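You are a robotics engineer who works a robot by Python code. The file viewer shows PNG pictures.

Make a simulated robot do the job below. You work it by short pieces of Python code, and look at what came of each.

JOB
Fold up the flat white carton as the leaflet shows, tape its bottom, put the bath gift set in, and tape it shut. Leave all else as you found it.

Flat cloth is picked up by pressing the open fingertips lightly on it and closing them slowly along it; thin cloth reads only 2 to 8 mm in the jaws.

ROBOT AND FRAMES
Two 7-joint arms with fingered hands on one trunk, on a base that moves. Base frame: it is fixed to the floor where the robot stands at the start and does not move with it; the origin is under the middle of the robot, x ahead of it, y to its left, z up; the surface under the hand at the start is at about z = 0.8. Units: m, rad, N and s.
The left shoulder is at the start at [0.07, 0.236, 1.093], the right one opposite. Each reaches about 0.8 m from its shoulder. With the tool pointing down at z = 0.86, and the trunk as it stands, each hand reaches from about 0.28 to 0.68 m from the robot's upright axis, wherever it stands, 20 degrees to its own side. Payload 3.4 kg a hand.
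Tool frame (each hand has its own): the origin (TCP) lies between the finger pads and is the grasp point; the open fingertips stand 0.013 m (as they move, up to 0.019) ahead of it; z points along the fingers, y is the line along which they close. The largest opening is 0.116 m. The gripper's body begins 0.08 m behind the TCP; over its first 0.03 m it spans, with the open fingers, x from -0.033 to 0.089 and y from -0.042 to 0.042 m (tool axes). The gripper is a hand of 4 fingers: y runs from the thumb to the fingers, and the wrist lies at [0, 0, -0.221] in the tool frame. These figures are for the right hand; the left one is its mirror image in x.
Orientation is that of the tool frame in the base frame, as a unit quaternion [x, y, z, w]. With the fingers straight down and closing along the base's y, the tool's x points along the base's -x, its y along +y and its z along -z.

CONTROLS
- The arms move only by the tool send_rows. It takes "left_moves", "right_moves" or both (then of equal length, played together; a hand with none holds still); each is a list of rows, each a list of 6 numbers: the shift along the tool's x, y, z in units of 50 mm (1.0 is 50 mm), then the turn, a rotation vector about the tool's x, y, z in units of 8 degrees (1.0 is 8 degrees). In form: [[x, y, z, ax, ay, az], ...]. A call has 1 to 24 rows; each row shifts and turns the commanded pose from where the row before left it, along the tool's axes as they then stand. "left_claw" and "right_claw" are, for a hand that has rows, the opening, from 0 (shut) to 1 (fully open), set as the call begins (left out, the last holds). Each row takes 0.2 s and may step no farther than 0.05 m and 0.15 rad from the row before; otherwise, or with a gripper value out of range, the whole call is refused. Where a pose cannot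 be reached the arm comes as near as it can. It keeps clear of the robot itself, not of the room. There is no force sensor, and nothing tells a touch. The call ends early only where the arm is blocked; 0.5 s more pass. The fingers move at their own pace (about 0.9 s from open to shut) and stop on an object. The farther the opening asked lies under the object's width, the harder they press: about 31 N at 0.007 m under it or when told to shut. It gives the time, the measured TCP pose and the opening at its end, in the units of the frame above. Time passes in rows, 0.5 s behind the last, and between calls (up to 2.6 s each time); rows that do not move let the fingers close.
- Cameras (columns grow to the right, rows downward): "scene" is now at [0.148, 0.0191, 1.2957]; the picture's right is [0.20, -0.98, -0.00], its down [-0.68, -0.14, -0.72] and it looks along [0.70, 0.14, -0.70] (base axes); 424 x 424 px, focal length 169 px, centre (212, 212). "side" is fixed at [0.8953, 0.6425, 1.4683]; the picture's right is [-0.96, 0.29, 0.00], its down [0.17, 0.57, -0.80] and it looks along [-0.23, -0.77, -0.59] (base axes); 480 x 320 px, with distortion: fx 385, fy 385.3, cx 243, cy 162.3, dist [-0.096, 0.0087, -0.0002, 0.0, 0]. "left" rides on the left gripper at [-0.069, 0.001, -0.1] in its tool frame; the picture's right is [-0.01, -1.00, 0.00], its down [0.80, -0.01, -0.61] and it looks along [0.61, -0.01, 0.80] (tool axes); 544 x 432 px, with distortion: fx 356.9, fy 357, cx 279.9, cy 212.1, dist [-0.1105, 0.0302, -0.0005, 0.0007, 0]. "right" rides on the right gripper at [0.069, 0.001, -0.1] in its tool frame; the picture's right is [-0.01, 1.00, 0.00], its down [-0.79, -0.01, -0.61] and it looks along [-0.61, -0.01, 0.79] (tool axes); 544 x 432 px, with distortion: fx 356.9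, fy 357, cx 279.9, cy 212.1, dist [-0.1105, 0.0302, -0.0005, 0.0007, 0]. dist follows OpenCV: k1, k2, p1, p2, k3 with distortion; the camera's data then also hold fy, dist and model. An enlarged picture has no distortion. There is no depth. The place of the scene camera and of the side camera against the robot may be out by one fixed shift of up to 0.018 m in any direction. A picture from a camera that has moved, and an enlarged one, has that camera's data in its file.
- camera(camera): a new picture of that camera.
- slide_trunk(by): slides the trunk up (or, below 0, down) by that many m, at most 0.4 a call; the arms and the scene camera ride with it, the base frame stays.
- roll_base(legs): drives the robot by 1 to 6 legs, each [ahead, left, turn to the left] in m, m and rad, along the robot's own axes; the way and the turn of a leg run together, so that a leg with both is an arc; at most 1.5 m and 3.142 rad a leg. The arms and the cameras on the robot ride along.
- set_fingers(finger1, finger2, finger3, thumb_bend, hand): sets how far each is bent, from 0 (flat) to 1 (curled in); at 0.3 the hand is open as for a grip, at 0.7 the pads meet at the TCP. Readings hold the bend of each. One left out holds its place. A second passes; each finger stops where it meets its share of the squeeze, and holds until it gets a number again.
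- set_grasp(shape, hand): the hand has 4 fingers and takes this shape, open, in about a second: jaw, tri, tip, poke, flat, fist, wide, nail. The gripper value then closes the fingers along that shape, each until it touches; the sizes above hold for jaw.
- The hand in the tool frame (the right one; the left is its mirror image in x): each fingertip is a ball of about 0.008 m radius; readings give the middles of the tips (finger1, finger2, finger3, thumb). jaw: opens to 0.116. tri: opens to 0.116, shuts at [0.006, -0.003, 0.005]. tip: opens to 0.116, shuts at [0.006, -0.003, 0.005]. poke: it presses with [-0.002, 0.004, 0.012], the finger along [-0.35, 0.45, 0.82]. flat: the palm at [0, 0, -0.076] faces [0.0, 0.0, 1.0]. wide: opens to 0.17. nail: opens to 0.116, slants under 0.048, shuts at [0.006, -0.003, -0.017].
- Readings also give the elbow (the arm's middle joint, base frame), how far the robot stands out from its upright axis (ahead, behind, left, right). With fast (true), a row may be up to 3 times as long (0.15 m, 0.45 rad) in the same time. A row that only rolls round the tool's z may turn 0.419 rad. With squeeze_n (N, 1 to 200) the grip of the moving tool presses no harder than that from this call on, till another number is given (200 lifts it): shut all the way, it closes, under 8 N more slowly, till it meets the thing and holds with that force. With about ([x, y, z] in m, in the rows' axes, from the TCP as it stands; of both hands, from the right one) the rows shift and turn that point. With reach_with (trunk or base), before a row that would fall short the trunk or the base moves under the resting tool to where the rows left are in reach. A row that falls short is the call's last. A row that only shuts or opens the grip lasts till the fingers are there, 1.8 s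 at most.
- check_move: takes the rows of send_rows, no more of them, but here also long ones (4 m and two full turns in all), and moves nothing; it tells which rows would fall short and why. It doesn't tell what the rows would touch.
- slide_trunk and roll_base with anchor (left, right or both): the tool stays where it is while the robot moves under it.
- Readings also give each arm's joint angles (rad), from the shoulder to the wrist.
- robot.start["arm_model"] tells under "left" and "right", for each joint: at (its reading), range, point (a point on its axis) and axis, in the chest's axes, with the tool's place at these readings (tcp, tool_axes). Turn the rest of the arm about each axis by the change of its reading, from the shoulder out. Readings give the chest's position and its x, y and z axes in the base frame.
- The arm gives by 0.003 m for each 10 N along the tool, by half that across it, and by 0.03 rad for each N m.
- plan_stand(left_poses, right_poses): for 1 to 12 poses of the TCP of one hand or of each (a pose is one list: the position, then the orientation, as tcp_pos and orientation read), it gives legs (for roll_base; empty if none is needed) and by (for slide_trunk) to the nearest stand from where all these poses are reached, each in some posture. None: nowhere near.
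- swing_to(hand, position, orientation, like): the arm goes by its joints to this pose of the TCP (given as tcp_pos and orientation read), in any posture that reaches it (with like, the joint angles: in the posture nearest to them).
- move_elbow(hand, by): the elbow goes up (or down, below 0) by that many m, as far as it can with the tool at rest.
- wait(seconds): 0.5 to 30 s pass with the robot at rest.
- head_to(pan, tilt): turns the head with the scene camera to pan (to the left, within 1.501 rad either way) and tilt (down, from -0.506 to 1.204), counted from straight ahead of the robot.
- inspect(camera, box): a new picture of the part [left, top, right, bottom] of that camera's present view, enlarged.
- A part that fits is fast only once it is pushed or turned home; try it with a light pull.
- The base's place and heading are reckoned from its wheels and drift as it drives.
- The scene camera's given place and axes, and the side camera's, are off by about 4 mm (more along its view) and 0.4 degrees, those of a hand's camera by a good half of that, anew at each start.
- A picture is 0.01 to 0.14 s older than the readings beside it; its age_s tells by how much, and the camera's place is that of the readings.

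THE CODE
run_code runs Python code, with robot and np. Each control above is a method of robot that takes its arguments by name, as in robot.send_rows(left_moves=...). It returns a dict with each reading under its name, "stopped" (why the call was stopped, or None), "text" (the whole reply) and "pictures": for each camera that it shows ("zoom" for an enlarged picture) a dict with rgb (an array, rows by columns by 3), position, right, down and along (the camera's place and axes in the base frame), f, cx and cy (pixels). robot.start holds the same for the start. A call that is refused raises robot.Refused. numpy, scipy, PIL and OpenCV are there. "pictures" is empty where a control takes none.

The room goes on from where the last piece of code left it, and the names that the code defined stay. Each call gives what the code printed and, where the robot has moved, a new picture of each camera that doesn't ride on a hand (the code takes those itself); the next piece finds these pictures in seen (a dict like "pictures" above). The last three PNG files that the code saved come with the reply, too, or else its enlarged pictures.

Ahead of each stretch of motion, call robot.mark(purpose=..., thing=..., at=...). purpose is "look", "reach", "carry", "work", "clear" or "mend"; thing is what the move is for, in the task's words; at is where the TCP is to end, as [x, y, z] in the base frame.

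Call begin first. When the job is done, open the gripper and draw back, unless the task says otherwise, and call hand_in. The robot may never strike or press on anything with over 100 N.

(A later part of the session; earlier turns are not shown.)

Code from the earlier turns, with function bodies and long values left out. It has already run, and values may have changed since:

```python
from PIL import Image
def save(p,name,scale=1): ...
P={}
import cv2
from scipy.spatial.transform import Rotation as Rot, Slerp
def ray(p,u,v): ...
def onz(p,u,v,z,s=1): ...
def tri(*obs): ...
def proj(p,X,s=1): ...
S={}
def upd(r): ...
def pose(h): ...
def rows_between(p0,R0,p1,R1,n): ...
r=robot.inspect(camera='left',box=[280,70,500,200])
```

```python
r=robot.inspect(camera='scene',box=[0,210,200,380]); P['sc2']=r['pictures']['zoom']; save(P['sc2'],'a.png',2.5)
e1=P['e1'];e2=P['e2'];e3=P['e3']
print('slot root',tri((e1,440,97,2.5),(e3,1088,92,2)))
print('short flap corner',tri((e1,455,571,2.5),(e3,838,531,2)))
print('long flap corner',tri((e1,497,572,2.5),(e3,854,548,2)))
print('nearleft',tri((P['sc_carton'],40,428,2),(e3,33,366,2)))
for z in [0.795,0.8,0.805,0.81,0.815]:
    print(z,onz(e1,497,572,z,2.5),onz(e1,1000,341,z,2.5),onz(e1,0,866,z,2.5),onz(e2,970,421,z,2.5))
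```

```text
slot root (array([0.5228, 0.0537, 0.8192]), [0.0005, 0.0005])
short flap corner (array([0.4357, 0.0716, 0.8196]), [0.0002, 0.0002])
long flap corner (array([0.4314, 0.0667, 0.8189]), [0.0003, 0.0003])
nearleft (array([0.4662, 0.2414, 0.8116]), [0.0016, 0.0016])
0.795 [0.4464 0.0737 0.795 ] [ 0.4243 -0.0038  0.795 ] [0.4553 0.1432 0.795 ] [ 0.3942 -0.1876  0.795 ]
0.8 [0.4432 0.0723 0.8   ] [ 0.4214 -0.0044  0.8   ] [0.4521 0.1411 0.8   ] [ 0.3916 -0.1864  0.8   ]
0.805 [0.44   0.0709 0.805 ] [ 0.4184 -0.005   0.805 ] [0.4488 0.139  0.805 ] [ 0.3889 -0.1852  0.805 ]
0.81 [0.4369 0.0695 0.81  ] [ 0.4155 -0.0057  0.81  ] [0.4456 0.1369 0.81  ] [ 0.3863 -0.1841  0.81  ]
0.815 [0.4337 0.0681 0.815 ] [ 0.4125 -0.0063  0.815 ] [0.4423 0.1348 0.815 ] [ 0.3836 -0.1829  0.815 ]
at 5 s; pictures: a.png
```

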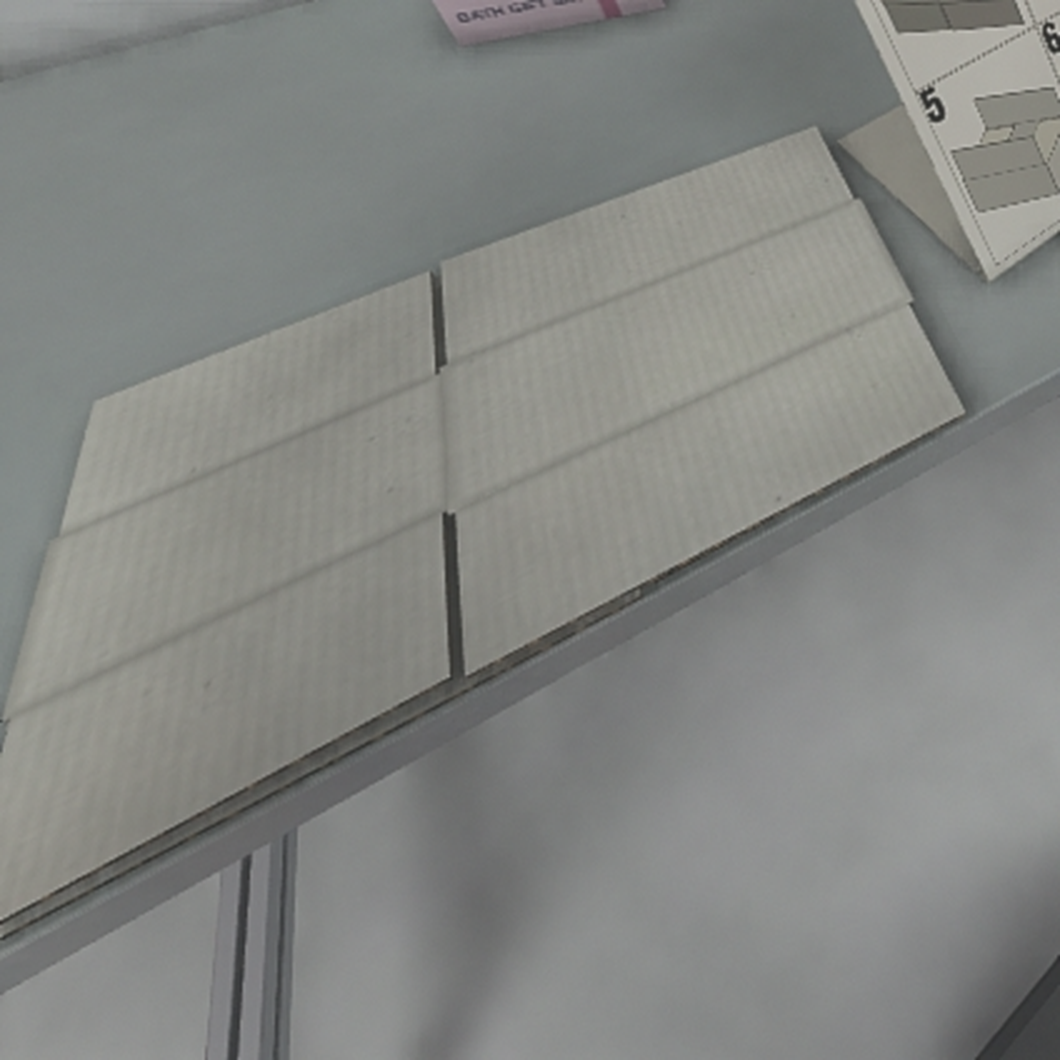

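```python
g=P['side_gun']
def topview(p,z,c,half,res=0.0005,name='a.png',ang=0.0):
    n=int(2*half/res); ii,jj=np.meshgrid(np.arange(n),np.arange(n),indexing='ij')
    a=half-ii*res; b=half-jj*res
    X=np.stack([c[0]+a*np.cos(ang)-b*np.sin(ang),c[1]+a*np.sin(ang)+b*np.cos(ang),np.full_like(a,z)],-1).reshape(-1,3)
    uv=proj(p,X).reshape(n,n,2).astype(np.float32)
    im=cv2.remap(np.asarray(p['rgb']).astype(np.uint8),uv[...,0],uv[...,1],cv2.INTER_CUBIC)
    if name: Image.fromarray(im).save(name)
    return im
for n,uv in dict(rollc=(540,285),rollL=(350,305),rollR=(731,268),roller=(713,98),rollerL=(674,102),rollerR=(752,94),blade=(635,126),blade2=(667,132)).items():
    print(n,onz(g,*uv,0.857,2.5))
for n,uv in dict(h0L=(624,410),h0R=(697,402),h1L=(668,655),h1R=(742,645)).items(): print(n,onz(g,*uv,0.848,2.5))
for n,uv in dict(pl1=(541,571),pl2=(738,541),rollerbot=(772,245),h1bot=(680,738),h1botR=(755,728)).items(): print(n,onz(g,*uv,0.806,2.5))
topview(g,0.857,(0.88,-0.35),0.2,name='a.png')
s2=seen['side'];s1=seen['scene']
sc0=robot.start['pictures']['scene']
print('table corners',onz(sc0,108,223,0.803),onz(sc0,195,151,0.803),onz(sc0,424,336,0.803))
print('side',onz(s2,406,320,0.803),onz(s2,284,74,0.803),onz(s2,113,82,0.803),onz(s2,28,320,0.803))
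t=P['side_tape']
for n,uv in dict(a=(307,526),b=(419,535),c=(510,342),d=(419,337)).items(): print('gift top',n,onz(t,*uv,0.855,2))
for n,uv in dict(a=(328,600),b=(429,604),c=(522,416)).items(): print('gift bot',n,onz(t,*uv,0.803,2))
sc=P['sc_carton']
print(tri((t,419,535,2),(sc,521,35,2)),tri((t,510,342,2),(sc,697,90,2)),tri((t,429,604,2),(sc,514,82,2)),tri((t,522,416,2),(sc,681,133,2)))
```

```text
rollc [ 0.9286 -0.5122  0.857 ]
rollL [ 0.9828 -0.516   0.857 ]
rollR [ 0.8735 -0.5064  0.857 ]
roller [ 0.8682 -0.621   0.857 ]
rollerL [ 0.8803 -0.6217  0.857 ]
rollerR [ 0.856  -0.6203  0.857 ]
blade [ 0.8936 -0.6084  0.857 ]
blade2 [ 0.8843 -0.6013  0.857 ]
h0L [ 0.9106 -0.4475  0.848 ]
h0R [ 0.8902 -0.4461  0.848 ]
h1L [ 0.9093 -0.3167  0.848 ]
h1R [ 0.8902 -0.3159  0.848 ]
pl1 [ 0.9416 -0.4361  0.806 ]
pl2 [ 0.8856 -0.4361  0.806 ]
rollerbot [ 0.8574 -0.614   0.806 ]
h1bot [ 0.9106 -0.3397  0.806 ]
h1botR [ 0.8905 -0.3386  0.806 ]
table corners [0.5052 0.509  0.803 ] [1.2005 0.3483 0.803 ] [ 0.3301 -0.4597  0.803 ]
side [0.4838 0.356  0.803 ] [ 0.2885 -0.774   0.803 ] [ 0.9914 -0.909   0.803 ] [1.1816 0.1516 0.803 ]
gift top a [ 1.0395 -0.0926  0.855 ]
gift top b [ 0.982  -0.0679  0.855 ]
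gift top c [ 0.9212 -0.2312  0.855 ]
gift top d [ 0.975  -0.2528  0.855 ]
gift bot a [ 1.0398 -0.0885  0.803 ]
gift bot b [ 0.9862 -0.0692  0.803 ]
gift bot c [ 0.9225 -0.2227  0.803 ]
(array([ 0.9802, -0.0613,  0.8559]), [0.0039, 0.0039]) (array([ 0.9191, -0.2218,  0.8537]), [0.0067, 0.0067]) (array([ 0.9844, -0.065 ,  0.8011]), [0.0046, 0.0046]) (array([ 0.9216, -0.2212,  0.8008]), [0.0028, 0.0028])
at 5 s; pictures: a.png
```

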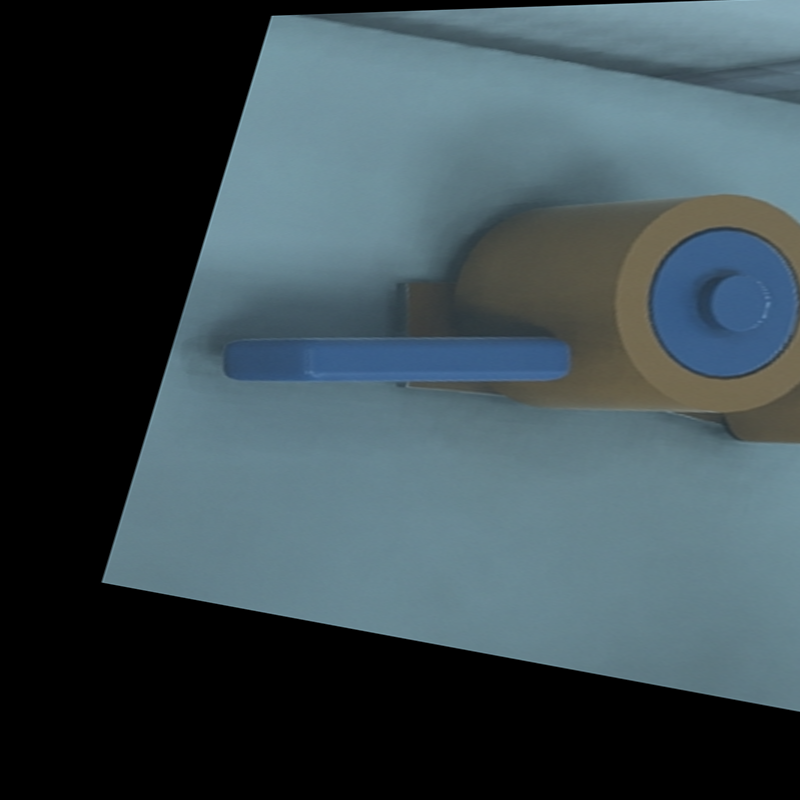

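```python
r=robot.inspect(camera='side',box=[170,15,340,175]); P['sl']=r['pictures']['zoom']; save(P['sl'],'a.png',2.5)
r=robot.camera(camera='scene'); save(r['pictures']['scene'],'b.png',2.5)
```

```text
at 5 s; pictures: a.png, b.png
```

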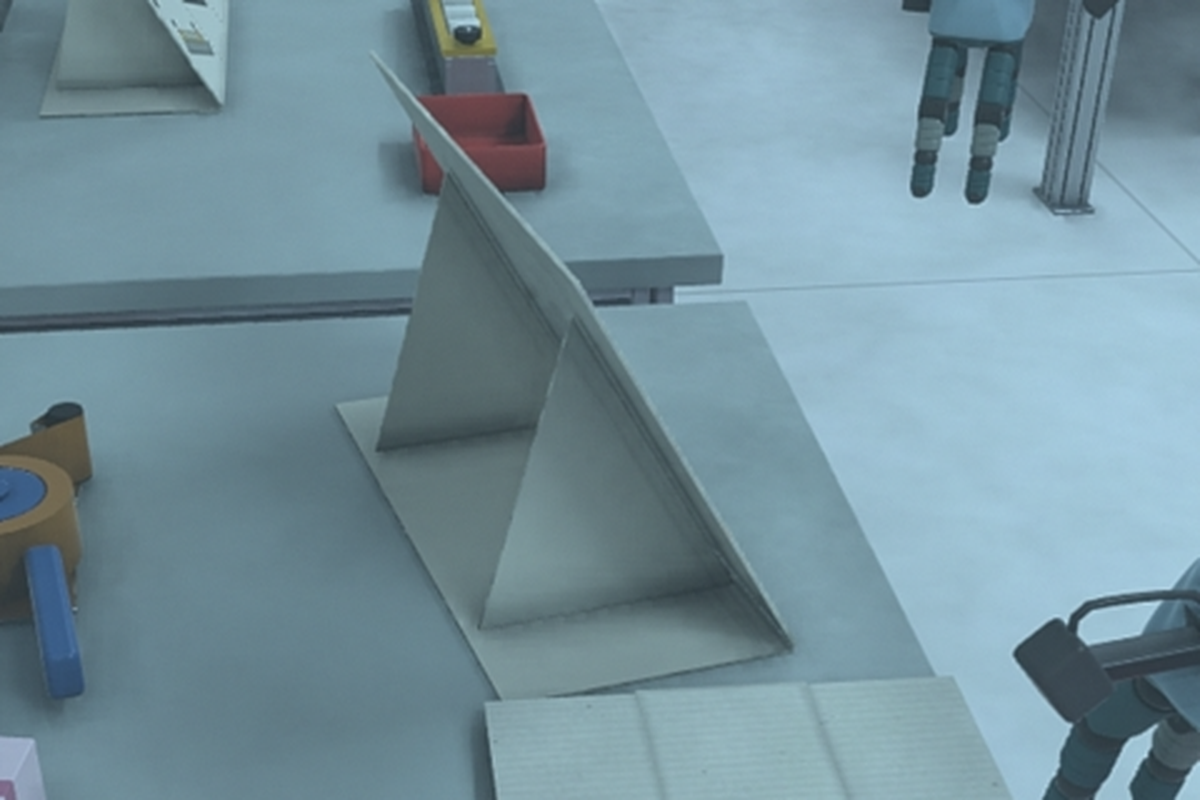

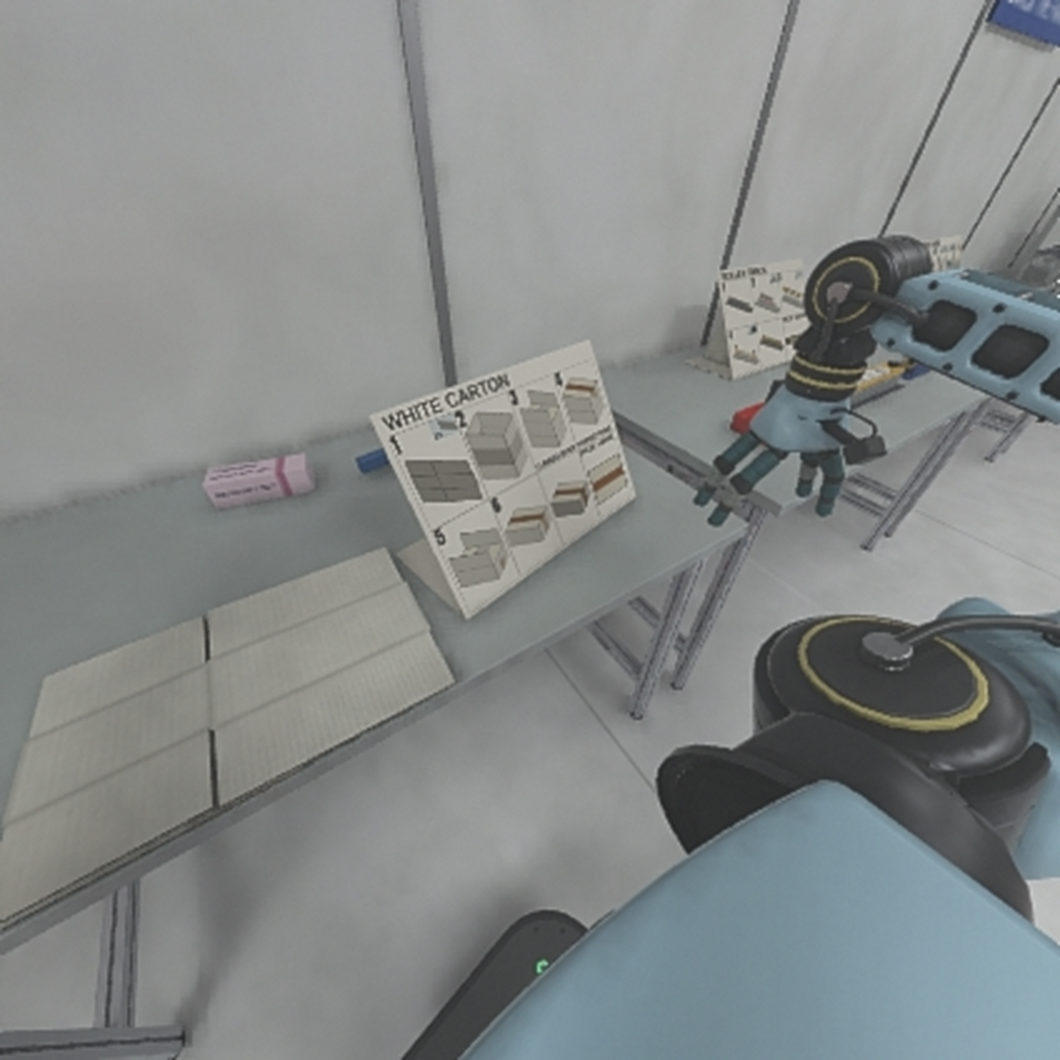

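```python
lf=P['leaf'];sl=P['sl']
A0=np.radians(-11.4)
U=np.array([np.cos(A0),np.sin(A0),0]);V=np.array([-np.sin(A0),np.cos(A0),0]);K=np.array([0,0,1.])
RT=Rot.from_euler('z',A0)
def B(u,v,z): return u*U+v*V+z*K
def T(p): p=np.array(p,float); return np.array([p@U,p@V,p[2]])
for n,a,b in [('TL',(107,279),(580,283)),('BL',(343,776),(793,650)),('back',(169,616),(500,702)),('TR',(641,96),(373,51))]:
    x,e=tri((lf,*a,2),(sl,*b,2.5));print(n,T(x),e)
s2=P['sc2']
for n,uv,z in [('R near',(913,301),0.817),('R far',(859,198),0.817),('crease near',(447,510),0.819),('crease far',(441,370),0.819),('L near',(4,720),0.810),('L far',(50,540),0.810),('longflap nearR',(964,412),0.817),('longflap farR',(817,127),0.817),('longflap nearL',(466,676),0.819),('longflap farL',(441,261),0.819)]:
    print(n,T(onz(s2,*uv,z,2.5)))
sd=P['side_carton']
for n,uv,z in [('R near',(466,79),0.817),('R far',(336,86),0.817),('crease near',(547,303),0.819),('crease far',(394,315),0.819),('L near',(625,538),0.810),('L far',(455,552),0.810)]:
    print('side',n,T(onz(sd,*uv,z,2)))
AM=robot.start['arm_model']
def chest(): return np.array(S['chest position'],float),np.array(S['chest axes'],float).T
def fk(h,q,ch=None,full=False):
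    m=AM[h];Rm=np.eye(3);t=np.zeros(3);pts=[];axs=[]
    for i in range(7):
        a=np.array(m['axis'][i]);a=a/np.linalg.norm(a);c=np.array(m['point'][i])
        pts.append(Rm@c+t);axs.append(Rm@a)
        Ri=Rot.from_rotvec(a*(q[i]-m['at'][i])).as_matrix()
        t=Rm@(c-Ri@c)+t;Rm=Rm@Ri
    p=Rm@np.array(m['tcp'])+t;Rt=Rm@np.array(m['tool_axes']).T
    cp,cR=ch if ch is not None else chest()
    p=cR@p+cp;Rt=cR@Rt;pts=np.array(pts)@cR.T+cp;axs=np.array(axs)@cR.T
    return (p,Rt,pts,axs) if full else (p,Rt)
print(fk('right',S['right_joint angles'])[0],S['right_tcp_pos'])
def ik(h,p,R,q0,ch=None,it=40,mid=0.0):
    q=np.array(q0,float);rg=np.array(AM[h]['range']);Rm=R.as_matrix()
    for k in range(it):
        x,Rt,pts,axs=fk(h,q,ch,True)
        e=np.r_[p-x,0.3*Rot.from_matrix(Rm@Rt.T).as_rotvec()]
        if np.linalg.norm(e)<2e-4 and k>2: break
        J=np.r_[np.cross(axs,x-pts).T,0.3*axs.T]
        marg=np.minimum(q-rg[:,0],rg[:,1]-q); w=np.clip(marg/0.3,0.05,1)
        Jp=(w[:,None]*J.T)@np.linalg.inv(J@(w[:,None]*J.T)+1e-4*np.eye(6))
        push=np.clip(0.35-(q-rg[:,0]),0,1)-np.clip(0.35-(rg[:,1]-q),0,1)
        dq=Jp@e+(np.eye(7)-Jp@J)@(0.2*push)
        dq*=min(1,0.3/np.abs(dq).max()) if np.abs(dq).max()>0 else 1
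        q=np.clip(q+dq,rg[:,0],rg[:,1])
    return q,float(np.linalg.norm(e)),pts[3]
```

```text
TL [ 0.6427 -0.1255  1.0699] [0.0014, 0.0014]
BL [ 0.4996 -0.1595  0.8058] [0.0031, 0.0031]
back [ 0.6864 -0.1154  0.8071] [0.005, 0.005]
TR [ 0.742  -0.5376  1.0676] [0.0041, 0.0041]
R near [ 0.5003 -0.1062  0.817 ]
R far [ 0.6046 -0.106   0.817 ]
crease near [0.503  0.1553 0.819 ]
crease far [0.6007 0.1551 0.819 ]
L near [0.5068 0.3374 0.81  ]
L far [0.6018 0.3388 0.81  ]
longflap nearR [ 0.4118 -0.1028  0.817 ]
longflap farR [ 0.6935 -0.1027  0.817 ]
longflap nearL [0.4101 0.1508 0.819 ]
longflap farL [0.6948 0.1522 0.819 ]
side R near [ 0.5015 -0.1117  0.817 ]
side R far [ 0.6074 -0.1117  0.817 ]
side crease near [0.5026 0.1506 0.819 ]
side crease far [0.6048 0.1524 0.819 ]
side L near [0.5033 0.3305 0.81  ]
side L far [0.6001 0.3309 0.81  ]
[ 0.2198 -0.531   1.0025] [0.2212, -0.5316, 1.0008]
at 5 s; pictures: none, as the robot has not moved
```

```python
R0=RT*Rot.from_quat([0,1,0,0])   # fingers down, closing along V
def rU(d): return Rot.from_rotvec(U*np.radians(d))
def rV(d): return Rot.from_rotvec(V*np.radians(d))
def rK(d): return Rot.from_rotvec(K*np.radians(d))
def simch(u,v,dz=0,yaw=0): return (B(u,v,1.094+dz),(rK(yaw)*RT).as_matrix())
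def simpath(h,poses,q0,ch,n=8,show=True):
    q=np.array(q0,float);p,Rm=fk(h,q,ch);R=Rot.from_matrix(Rm)
    for (p1,R1) in poses:
        sl_=Slerp([0,1],Rot.concatenate([R,R1]));em=0
        for t in np.linspace(0,1,n+1)[1:]:
            q,e,el=ik(h,p+(p1-p)*t,sl_(t),q,ch);em=max(em,e)
        p,R=p1,R1
        if show: print(h,T(p1),'q',np.round(q,2),'err %.3f'%em,'elbow',np.round(T(el),2))
    return q
ch=simch(0.10,0.30)
u0=0.5525
qr=simpath('right',[(B(u0,-0.11,0.9),rU(-25)*R0),(B(u0,-0.115,0.82),rU(-30)*R0),(B(u0,-0.04,0.82),R0),(B(u0,0.13,0.96),R0),(B(u0,0.19,0.89),rU(90)*R0),(B(u0,0.17,0.98),rV(90)*rU(90)*R0),(B(u0,0.17,0.94),rV(90)*rU(90)*R0),(B(u0,0.17,0.94),rV(180)*rU(90)*R0),(B(u0,0.17,0.94),rV(270)*rU(90)*R0)],S['right_joint angles'],ch)
ql=simpath('left',[(B(u0,0.48,0.88),rU(-90)*R0),(B(u0,0.43,0.98),rV(-90)*rU(-90)*R0),(B(u0,0.43,0.94),rV(0)*rU(-90)*R0),(B(u0,0.43,0.94),rV(90)*rU(-90)*R0),(B(u0,0.43,0.94),rV(180)*rU(-90)*R0)],S['left_joint angles'],ch)
```

```text
right [ 0.5525 -0.11    0.9   ] q [ 1.32  1.18 -1.26  1.85 -2.01  1.93  2.14] err 0.000 elbow [ 0.3  -0.18  1.07]
right [ 0.5525 -0.115   0.82  ] q [ 1.36  1.14 -1.57  1.82 -2.11  1.74  2.26] err 0.000 elbow [ 0.3  -0.17  1.07]
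right [ 0.5525 -0.04    0.82  ] q [ 1.33  1.22 -1.45  1.81 -1.68  1.49  2.16] err 0.000 elbow [ 0.28 -0.18  1.07]
right [0.5525 0.13   0.96  ] q [ 1.63  0.79 -1.38  1.82 -1.47  1.79  2.61] err 0.000 elbow [ 0.38 -0.11  1.11]
right [0.5525 0.19   0.89  ] q [ 0.68  1.   -1.03  1.58 -0.32  1.07  1.3 ] err 0.000 elbow [ 0.28 -0.15  0.97]
right [0.5525 0.17   0.98  ] q [ 1.11  1.19 -1.36  1.73 -0.09  1.04  2.92] err 0.000 elbow [ 0.28 -0.18  1.04]
right [0.5525 0.17   0.94  ] q [ 1.23  1.15 -1.62  1.67  0.02  1.06  2.74] err 0.000 elbow [ 0.3  -0.17  1.05]
right [0.5525 0.17   0.94  ] q [ 2.11  0.87 -2.57  1.8   0.82  1.21  3.  ] err 0.310 elbow [ 0.34 -0.13  1.17]
right [0.5525 0.17   0.94  ] q [ 2.41  1.13 -2.57  2.29  1.07  0.86  3.  ] err 0.748 elbow [ 0.27 -0.18  1.18]
left [0.5525 0.48   0.88  ] q [ 0.54  1.02 -0.83  1.45 -0.37  1.29 -1.83] err 0.000 elbow [0.27 0.76 0.97]
left [0.5525 0.43   0.98  ] q [ 0.37  0.81 -0.31  1.73 -0.76  1.24 -2.88] err 0.000 elbow [0.26 0.73 0.92]
left [0.5525 0.43   0.94  ] q [ 0.49  0.98 -0.65  1.67 -0.51  1.15 -1.59] err 0.000 elbow [0.27 0.75 0.96]
left [0.5525 0.43   0.94  ] q [ 0.71  1.09 -0.97  1.67 -0.3   1.09 -0.16] err 0.000 elbow [0.28 0.77 0.99]
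left [0.5525 0.43   0.94  ] q [ 0.94  1.14 -1.26  1.67 -0.15  1.07  1.3 ] err 0.000 elbow [0.28 0.77 1.02]
at 5 s; pictures: none, as the robot has not moved
```

```python
print('leg foot',T(onz(sc0,162,293,0.0)),'base front',T(onz(sc0,195,361,0.25)),T(onz(sc0,240,375,0.25)))
def leg_to(u,v,head):
    x,y,h=S['robot x, y, heading'];d=B(u,v,0)[:2]-[x,y];dh=head-h
    a=h+dh/2;k=1/np.sinc(dh/2/np.pi)
    return [float(k*(d[0]*np.cos(a)+d[1]*np.sin(a))),float(k*(-d[0]*np.sin(a)+d[1]*np.cos(a))),float(dh)]
def brief(r):
    print('t',r.get('time_s'),'stopped',r['stopped'])
    for h in('left','right'):
        print(h,T(S[h+'_tcp_pos']),'gap',S[h+'_finger_gap'],'q',S[h+'_joint angles'],'elbow',np.round(T(S[h+'_elbow']),2))
    x,y,hd=S['robot x, y, heading'];print('base',T([x,y,0])[:2],round(np.degrees(hd-A0),1),'chest z',S['chest position'][2])
leg=leg_to(0.10,0.27,A0);print(leg)
robot.mark(purpose='reach',thing='flat white carton',at=list(B(0.5525,-0.11,0.82)))
r=upd(robot.roll_base(legs=[leg]));brief(r)
r=upd(robot.head_to(pan=-0.2,tilt=0.8))
```

```text
leg foot [0.4399 0.5747 0.    ] base front [0.1863 0.1534 0.25  ] [ 0.2222 -0.0529  0.25  ]
[0.12895335040174324, 0.2573156580320886, -0.19996753472735357]
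t 7.0 stopped None
left [0.6318 0.5235 1.0342] gap 0.116 q [1.669, 0.712, -1.203, 1.36, -1.588, 2.007, -0.913] elbow [0.39 0.67 1.13]
right [ 0.3226 -0.2576  1.0014] gap 0.116 q [1.215, 2.276, -0.99, 2.033, -1.225, 1.728, 2.025] elbow [ 0.03 -0.18  1.17]
base [0.1028 0.2743] 0.1 chest z 1.0959
at 8 s; pictures: scene, side
```

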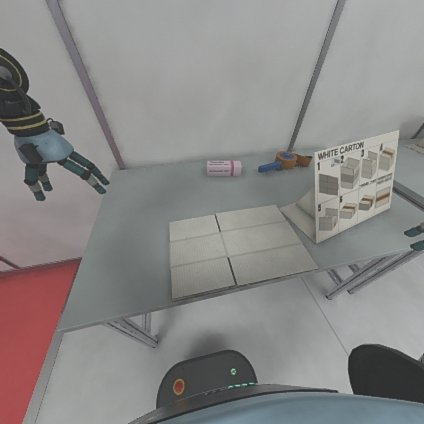

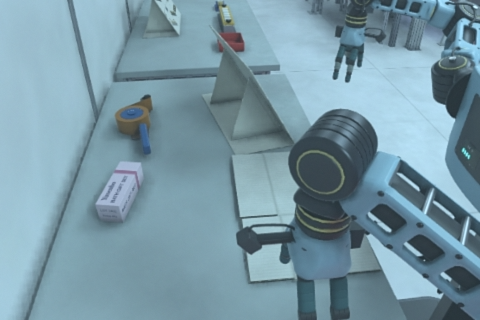

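```python
def zoom(cam,box,name=None,s=2):
    p=robot.inspect(camera=cam,box=[int(x) for x in box])['pictures']['zoom']
    if name: save(p,name,s)
    return p
P['s3']=zoom('scene',[160,170,330,320],'a.png',2.5)
P['g2']=zoom('scene',[250,130,320,190],'b.png',2.5)
P['l3']=robot.camera(camera='left')['pictures']['left'];save(P['l3'],'c.png',1.5)
```

```text
at 8 s; pictures: a.png, b.png, c.png
```

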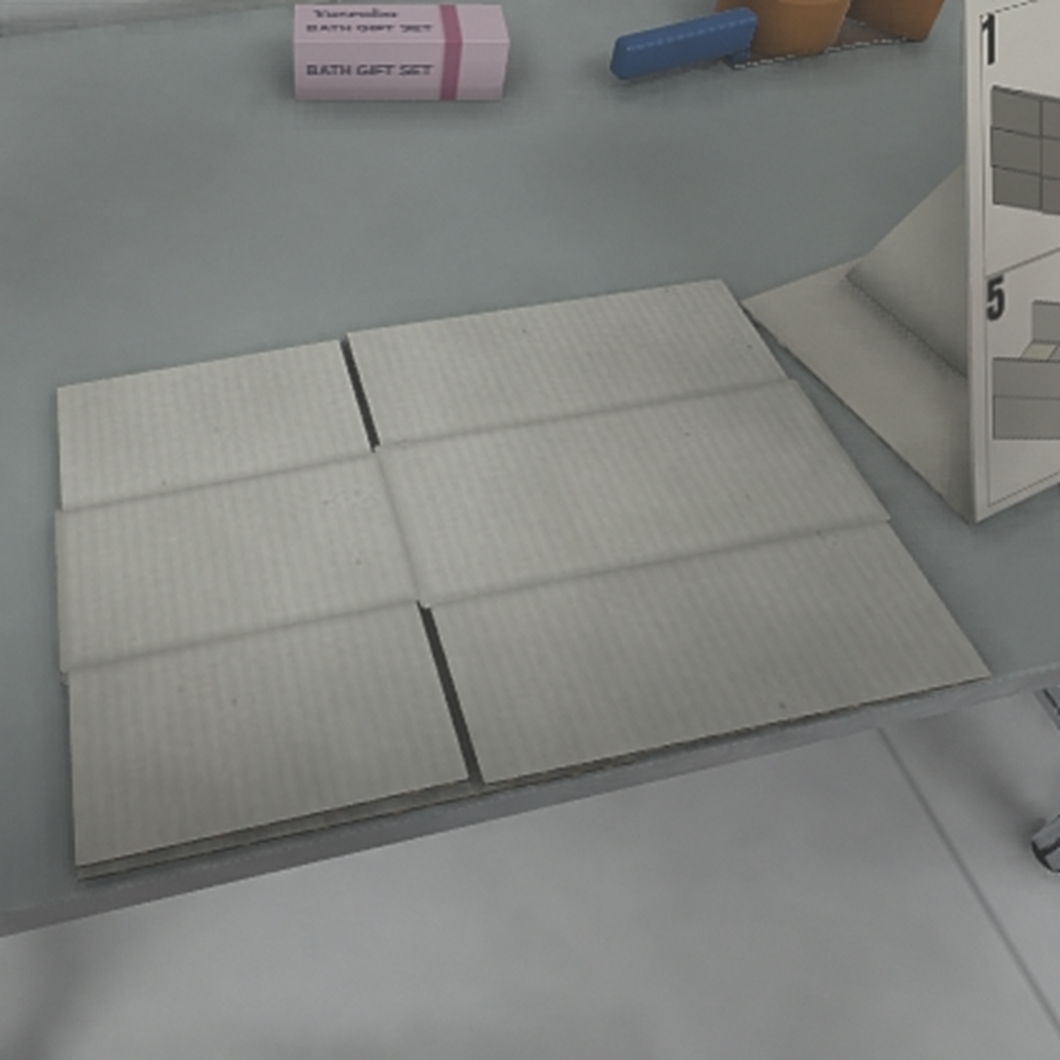

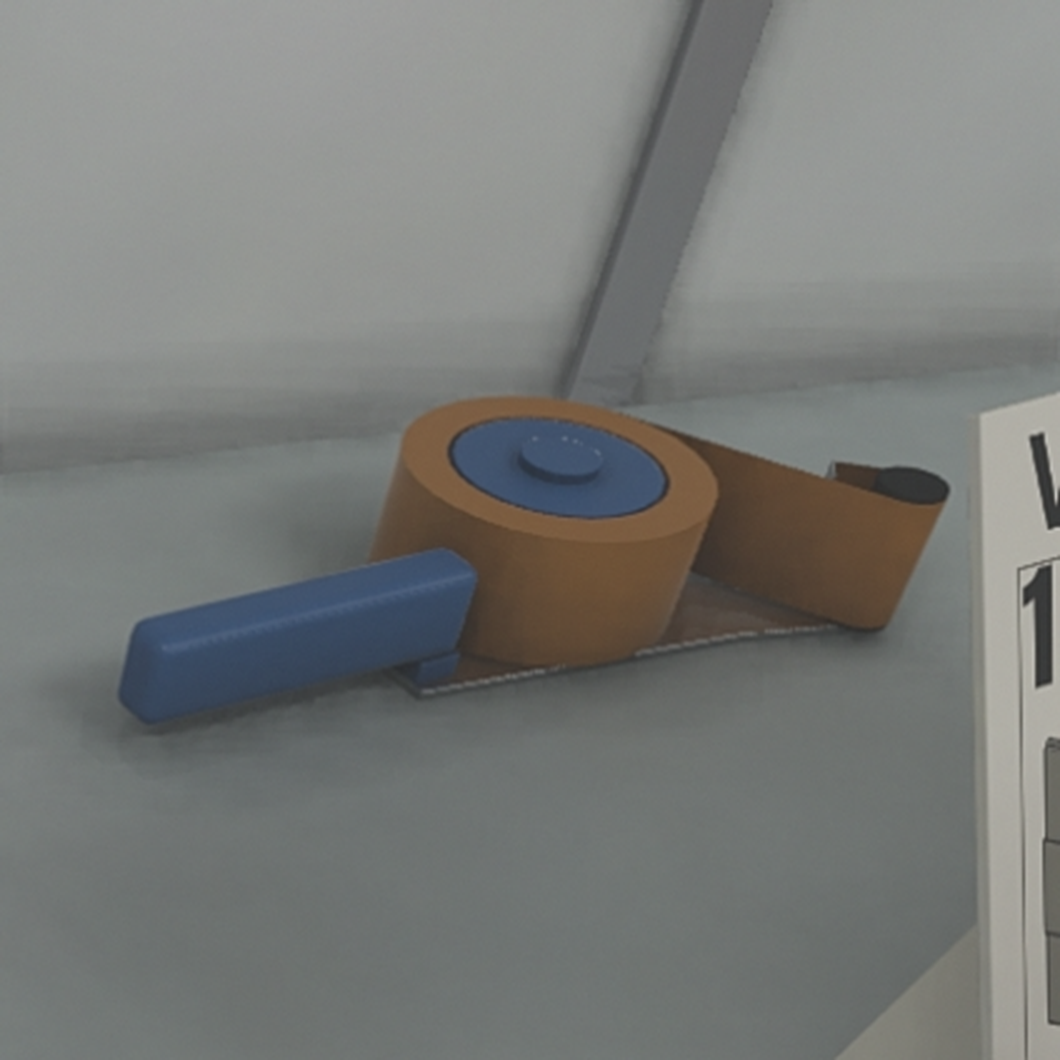

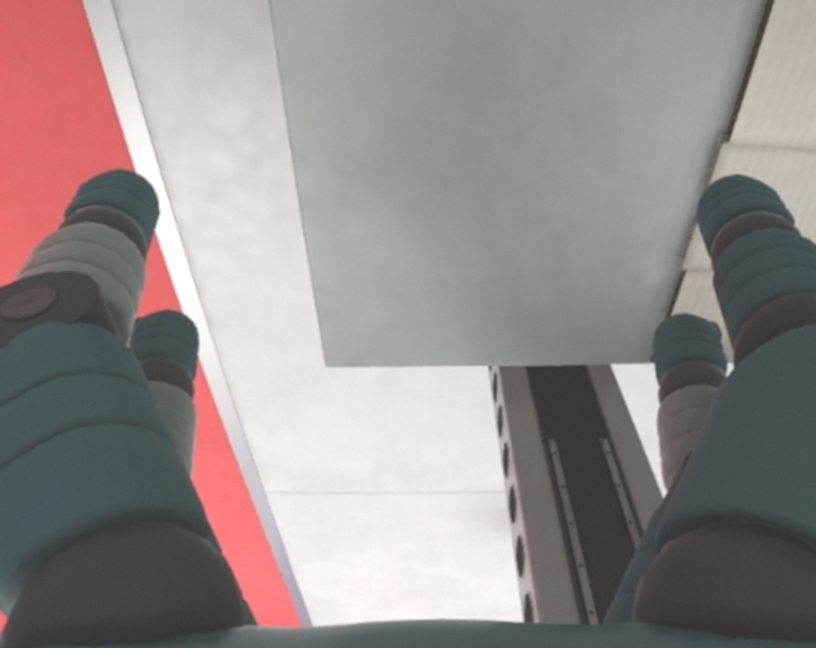

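```python
s3=P['s3'];l3=P['l3'];g2=P['g2'];g=P['side_gun']
for n,uv,z in [('R near',(890,520),0.817),('R far',(794,378),0.817),('crease near',(421,602),0.819),('crease far',(377,450),0.819),('L near',(62,671),0.810),('L far',(56,511),0.810),('leafBL',(976,521),0.805)]:
    print(n,T(onz(s3,*uv,z,2.5)))
for n,a,b in [('R near',(890,520),(913,301)),('R far',(794,378),(859,198)),('L far',(56,511),(50,540)),('lfnR',(989,674),(964,412)),('lfnL',(485,782),(466,676))]:
    x,e=tri((s3,*a,2.5),(P['sc2'],*b,2.5));print(n,T(x),e)
for n,a,b in [('L far',(56,511),(723,142)),('L near',(62,671),(683,270))]:
    x,e=tri((s3,*a,2.5),(l3,*b,1.5));print('left cam',n,T(x),e)
sN=seen['scene']
x,e=tri((sN,57,331,1),(l3,326,365,1.5));print('table corner',T(x),e)
for n,a,b in [('rollc',(561,455),(540,274)),('roller',(912,484),(713,98)),('blade',(834,462),(635,126)),('plate',(420,693),(738,541)),('handle end top',(150,632),(705,650)),('handle front top',(455,560),(660,404))]:
    x,e=tri((g2,*a,2.5),(g,*b,2.5));print(n,x,T(x),e)
topview(g2,0.857,(0.91,-0.50),0.2,name='a.png');topview(g,0.857,(0.91,-0.50),0.2,name='b.png');
```

```text
R near [ 0.4987 -0.1032  0.817 ]
R far [ 0.6017 -0.1034  0.817 ]
crease near [0.5001 0.156  0.819 ]
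crease far [0.5971 0.1557 0.819 ]
L near [0.5034 0.3349 0.81  ]
L far [0.5979 0.3356 0.81  ]
leafBL [ 0.4952 -0.1581  0.805 ]
R near [ 0.5014 -0.1062  0.814 ] [0.001, 0.001]
R far [ 0.6046 -0.1058  0.8152] [0.0013, 0.0013]
L far [0.5953 0.3345 0.8153] [0.0011, 0.0011]
lfnR [ 0.4121 -0.1027  0.815 ] [0.0008, 0.0008]
lfnL [0.4096 0.1509 0.8189] [0.0006, 0.0006]
left cam L far [0.596  0.3351 0.8127] [0.0001, 0.0001]
left cam L near [0.5017 0.3339 0.8138] [0.0004, 0.0004]
table corner [0.3967 0.6031 0.8045] [0.0025, 0.0025]
rollc [ 0.9274 -0.5071  0.8573] [ 1.0094 -0.3138  0.8573] [0.0053, 0.0053]
roller [ 0.8678 -0.6143  0.8537] [ 0.9721 -0.4306  0.8537] [0.0059, 0.0059]
blade [ 0.8931 -0.6035  0.8525] [ 0.9947 -0.4151  0.8525] [0.0062, 0.0062]
plate [ 0.8848 -0.4308  0.803 ] [ 0.9525 -0.2474  0.803 ] [0.0054, 0.0054]
handle end top [ 0.8992 -0.3165  0.8438] [ 0.944  -0.1325  0.8438] [0.0034, 0.0034]
handle front top [ 0.8998 -0.4433  0.8444] [ 0.9696 -0.2567  0.8444] [0.0055, 0.0055]
at 8 s; pictures: a.png, b.png
```

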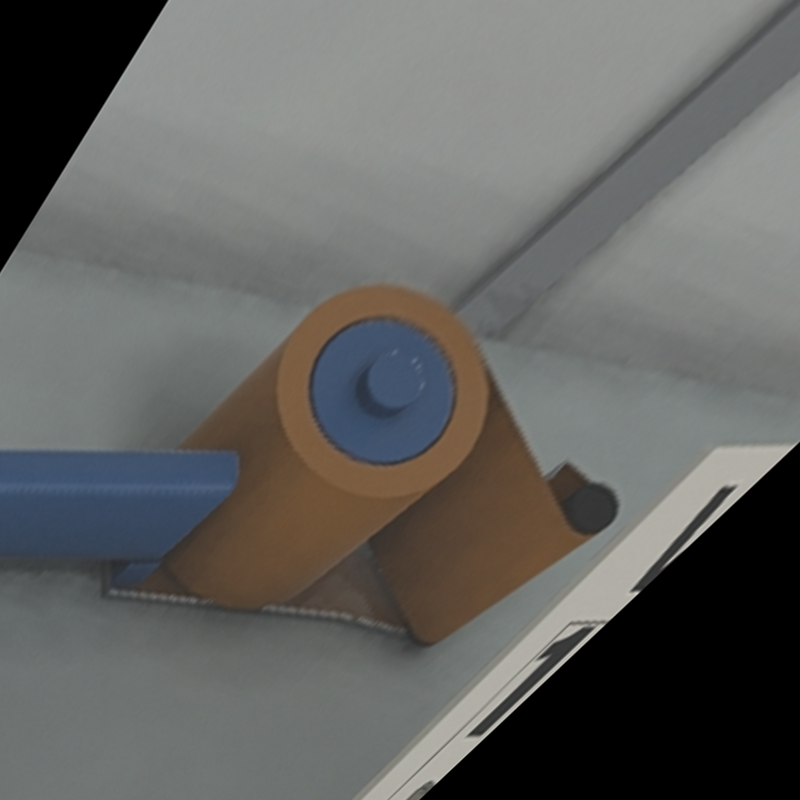

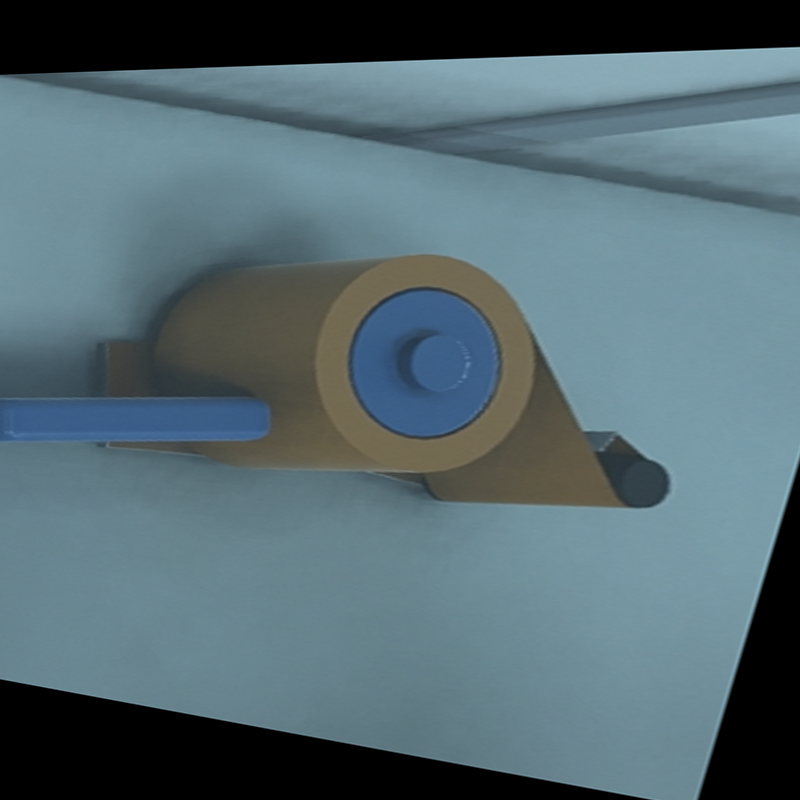

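```python
CMD={}
def sync(h=None):
    for k in ([h] if h else ['left','right']): CMD[k]=pose(k)
def nrows(p0,R0_,p1,R1,dl=0.04,da=0.14):
    return max(1,int(np.ceil(max(np.linalg.norm(p1-p0)/dl,(R0_.inv()*R1).magnitude()/da)-1e-6)))
def dense(start,wps,dl=0.04,da=0.14):
    out=[];p,R=start
    for w in wps:
        p1,R1=np.array(w[0],float),w[1]
        n=w[2] if len(w)>2 else nrows(p,R,p1,R1,dl,da)
        sl_=Slerp([0,1],Rot.concatenate([R,R1]))
        for i in range(1,n+1): out.append((p+(p1-p)*i/n,sl_(i/n)))
        p,R=p1,R1
    return out
def torows(start,ps):
    rows=[];p,R=start
    for q,Q in ps:
        rows.append([float(x) for x in np.r_[R.inv().apply(q-p)/0.05,(R.inv()*Q).as_rotvec()/np.radians(8)]]);p,R=q,Q
    return rows
def stretch(start,ps,n):
    if len(ps)==n: return ps
    allp=[start]+ps;t=np.arange(len(allp));sl_=Slerp(t,Rot.concatenate([a[1] for a in allp]));X=np.array([a[0] for a in allp])
    tt=np.linspace(0,len(ps),n+1)[1:]
    return [(np.array([np.interp(s,t,X[:,k]) for k in range(3)]),sl_(min(s,len(ps)))) for s in tt]
def go(left=None,right=None,lc=None,rc=None,check=False,dl=0.04,da=0.14,quiet=False,**kw):
    ps={h:dense(CMD[h],w,dl,da) for h,w in(('left',left),('right',right)) if w is not None}
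    n=max(len(v) for v in ps.values())
    ps={h:stretch(CMD[h],v,n) for h,v in ps.items()}
    if check:
        k=int(np.ceil(n/24));idx=sorted(set(list(range(n-1,-1,-k))))
        a={h+'_moves':torows(CMD[h],[v[i] for i in idx]) for h,v in ps.items()}
        print(n,'rows:',robot.check_move(**a)['text']);return
    nb=int(np.ceil(n/24));cuts=np.linspace(0,n,nb+1).round().astype(int)
    for i0,i1 in zip(cuts[:-1],cuts[1:]):
        a={h+'_moves':torows(CMD[h],v[i0:i1]) for h,v in ps.items()}
        if i0==0:
            if lc is not None: a['left_claw']=lc
            if rc is not None: a['right_claw']=rc
        r=upd(robot.send_rows(**a,**kw))
        for h,v in ps.items(): CMD[h]=v[i1-1]
        if r['stopped'] or 'short' in r['text']:
            print('!!',r['stopped'],[l for l in r['text'].split('\n') if 'short' in l]);break
    if not quiet: status(r)
    return r
def status(r=None):
    if r is not None: print('t',r.get('time_s'),'stopped',r['stopped'])
    for h in('left','right'):
        p,R=pose(h);c,Rc=CMD[h]
        print(h,T(p),'err mm',np.round(T(p-c)*1000,1),'deg',np.round(T(np.degrees((R*Rc.inv()).as_rotvec())),1),'gap',S[h+'_finger_gap'],'bend',S[h+'_bend'],'q',np.round(S[h+'_joint angles'],2),'elb',np.round(T(S[h+'_elbow']),2))
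def tips(h):
    p,R=pose(h);return np.array([T(p+R.apply(t)) for t in S[h+'_fingertips']])
def cam(c,name=None,s=1.5):
    p=robot.camera(camera=c)['pictures'][c]
    if name: save(p,name,s)
    return p
sync();ZT=0.803;u0=0.551
RW=[(B(0.42,-0.10,0.96),rU(-15)*rK(-15)*R0),(B(u0,-0.09,0.88),rU(-30)*R0)]
LW=[(B(u0,0.485,0.90),rU(-86)*R0)]
go(left=LW,right=RW,check=True)
```

```text
11 rows: every row is in reach
left fingertips at the last pose, as now bent (base frame): [[0.654, 0.363, 0.834], [0.617, 0.37, 0.834], [0.615, 0.361, 0.966], [0.652, 0.354, 0.966]]
right fingertips at the last pose, as now bent (base frame): [[0.515, -0.139, 0.842], [0.552, -0.146, 0.842], [0.53, -0.258, 0.908], [0.492, -0.251, 0.908]]
at 8 s; pictures: scene, side
```

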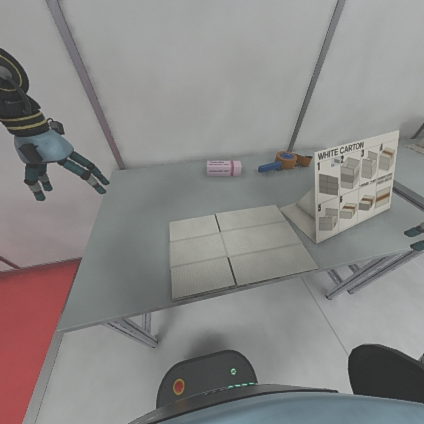

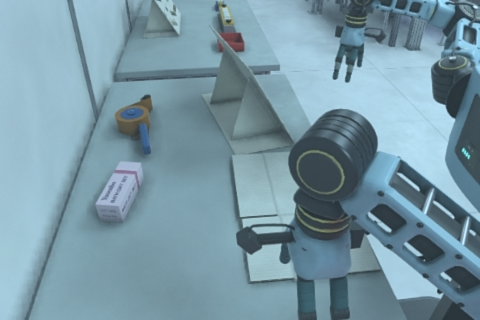

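```python
robot.mark(purpose='reach',thing='flat white carton',at=list(B(u0,-0.125,0.82)))
r=go(left=LW,right=RW,rc=0.02)
print(tips('left'),tips('right'))
P['r4']=cam('right','a.png');P['l4']=cam('left','b.png');P['s4']=zoom('scene',[220,180,330,290],'c.png',2)
```

```text
t 12.1 stopped None
left [0.5514 0.4864 0.8991] err mm [ 0.4  1.4 -0.9] deg [ 0.2 -0.   0.3] gap 0.116 bend [0.3, 0.3, 0.3, 0.3] q [ 0.62  1.18 -0.92  1.51 -0.32  1.3  -1.83] elb [0.26 0.76 1.  ]
right [ 0.5499 -0.0887  0.8807] err mm [-1.1  1.3  0.7] deg [-0.1 -0.  -0.2] gap 0.0123 bend [0.63, 0.63, 0.63, 0.68] q [ 1.36  1.08 -1.4   1.93 -2.04  1.98  2.35] elb [ 0.32 -0.19  1.07]
[[0.5707 0.4863 0.8332]
 [0.5319 0.4862 0.8341]
 [0.5328 0.4759 0.964 ]
 [0.5717 0.4769 0.9645]] [[ 0.531  -0.0757  0.867 ]
 [ 0.5687 -0.0746  0.8666]
 [ 0.5684 -0.1077  0.8857]
 [ 0.5311 -0.1004  0.8827]]
at 12 s; pictures: scene, side, a.png, b.png, c.png
```

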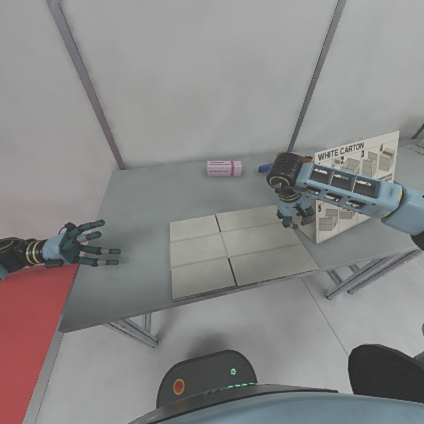

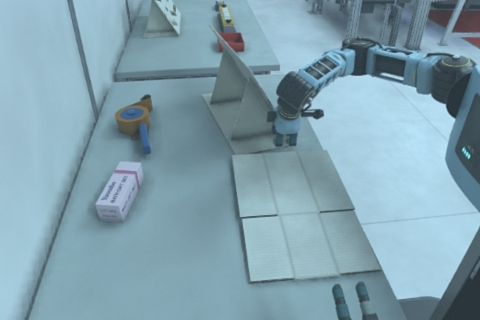

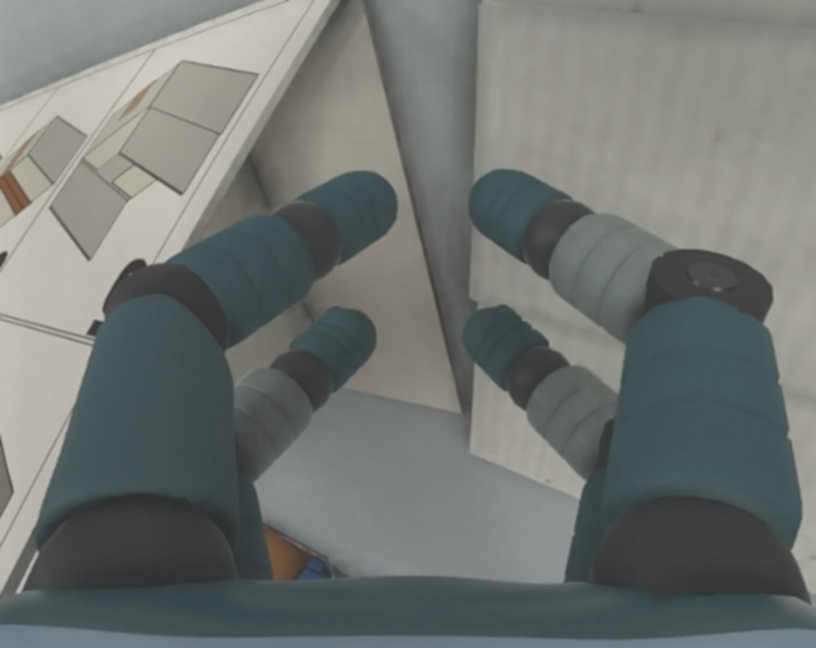

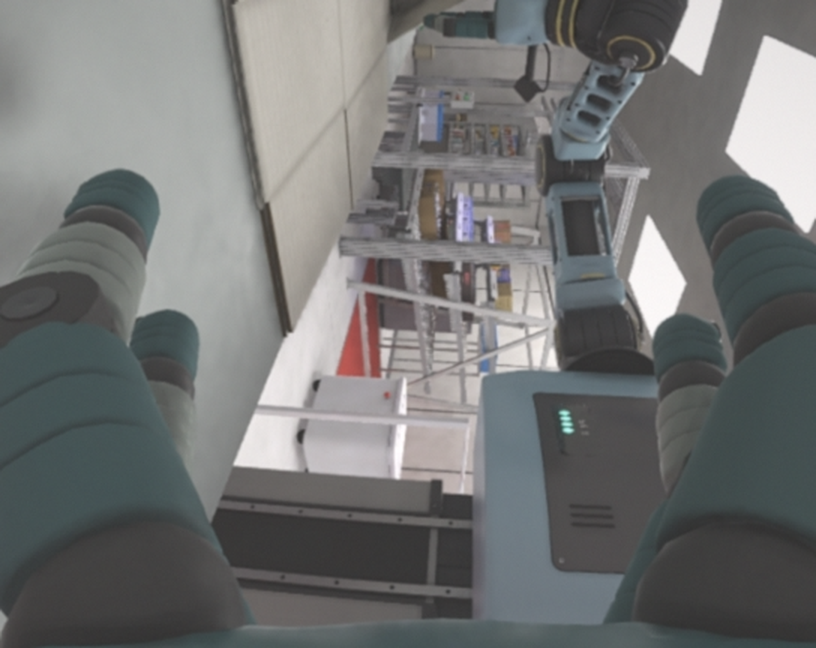

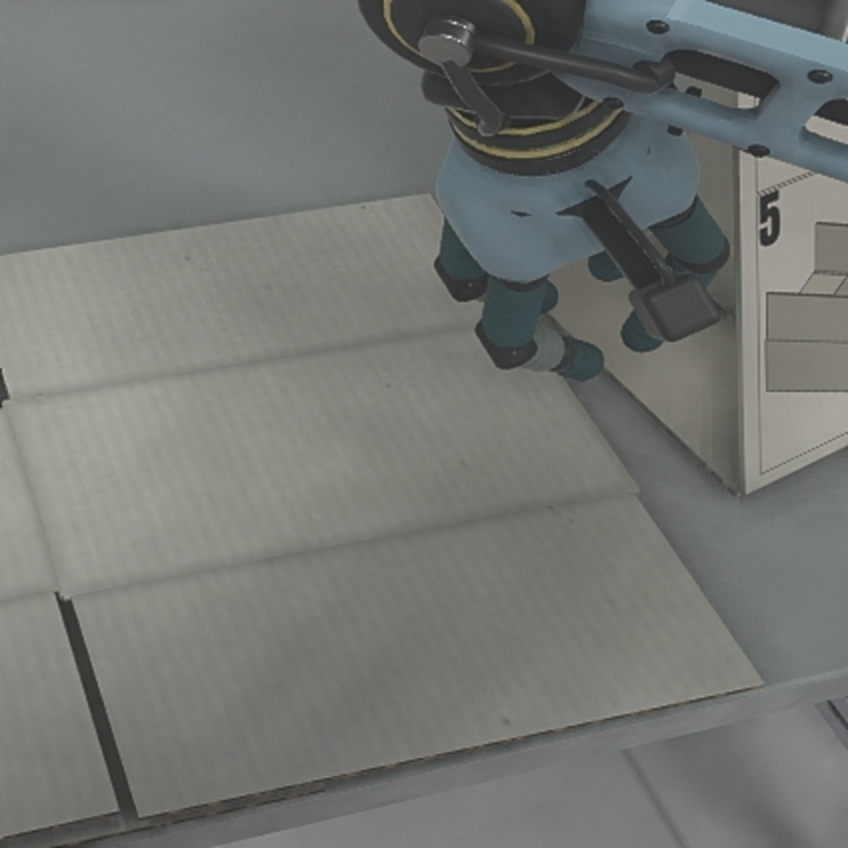

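```python
r4=P['r4'];l4=P['l4']
def onplane(p,u,v,s,X0,n):
    o,d=ray(p,(u+.5)/s-.5,(v+.5)/s-.5);return o+d*((X0-o)@n)/(d@n)
p,R=pose('right')
for n,uv,x in [('knuckle shut',(710,278),0.031),('dip shut',(555,238),0.022),('knuckle open',(790,296),0.031),('dip open',(724,218),0.024),('tip shut',(500,200),0.019)]:
    print(n,R.inv().apply(onplane(r4,*uv,1.5,p+R.apply([x,0,0]),R.apply([1,0,0]))-p))
s3=P['s3']
for n,a,b in [('R far',(469,300),(794,378)),('R near',(479,3),(890,520)),('far corner',(471,453),(722,279))]:
    x,e=tri((r4,*a,1.5),(s3,*b,2.5));print(n,T(x),e)
x,e=tri((l4,266,203,1.5),(s3,62,671,2.5));print('L near',T(x),e)
x,e=tri((l4,266,203,1.5),(P['l3'],683,270,1.5));print('L near',T(x),e)
x,e=tri((l4,290,330,1.5),(s3,76,866,2.5));print('L flap corner',T(x),e)
P['l4z']=zoom('left',[130,100,230,240],'a.png',2)
```

```text
knuckle shut [ 0.031   0.04   -0.0396]
dip shut [ 0.022   0.0254 -0.0122]
knuckle open [ 0.031   0.0492 -0.0439]
dip open [ 0.024   0.0595 -0.0076]
tip shut [0.019  0.0182 0.0106]
R far [ 0.6075 -0.111   0.8051] [0.0024, 0.0024]
R near [ 0.4977 -0.1041  0.8178] [0.0015, 0.0015]
far corner [ 0.6978 -0.1056  0.8069] [0.0021, 0.0021]
L near [0.5027 0.3358 0.8087] [0.0014, 0.0014]
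L near [0.4972 0.3284 0.8052] [0.0006, 0.0006]
L flap corner [0.4135 0.3318 0.8078] [0.0, 0.0]
at 12 s; pictures: a.png
```

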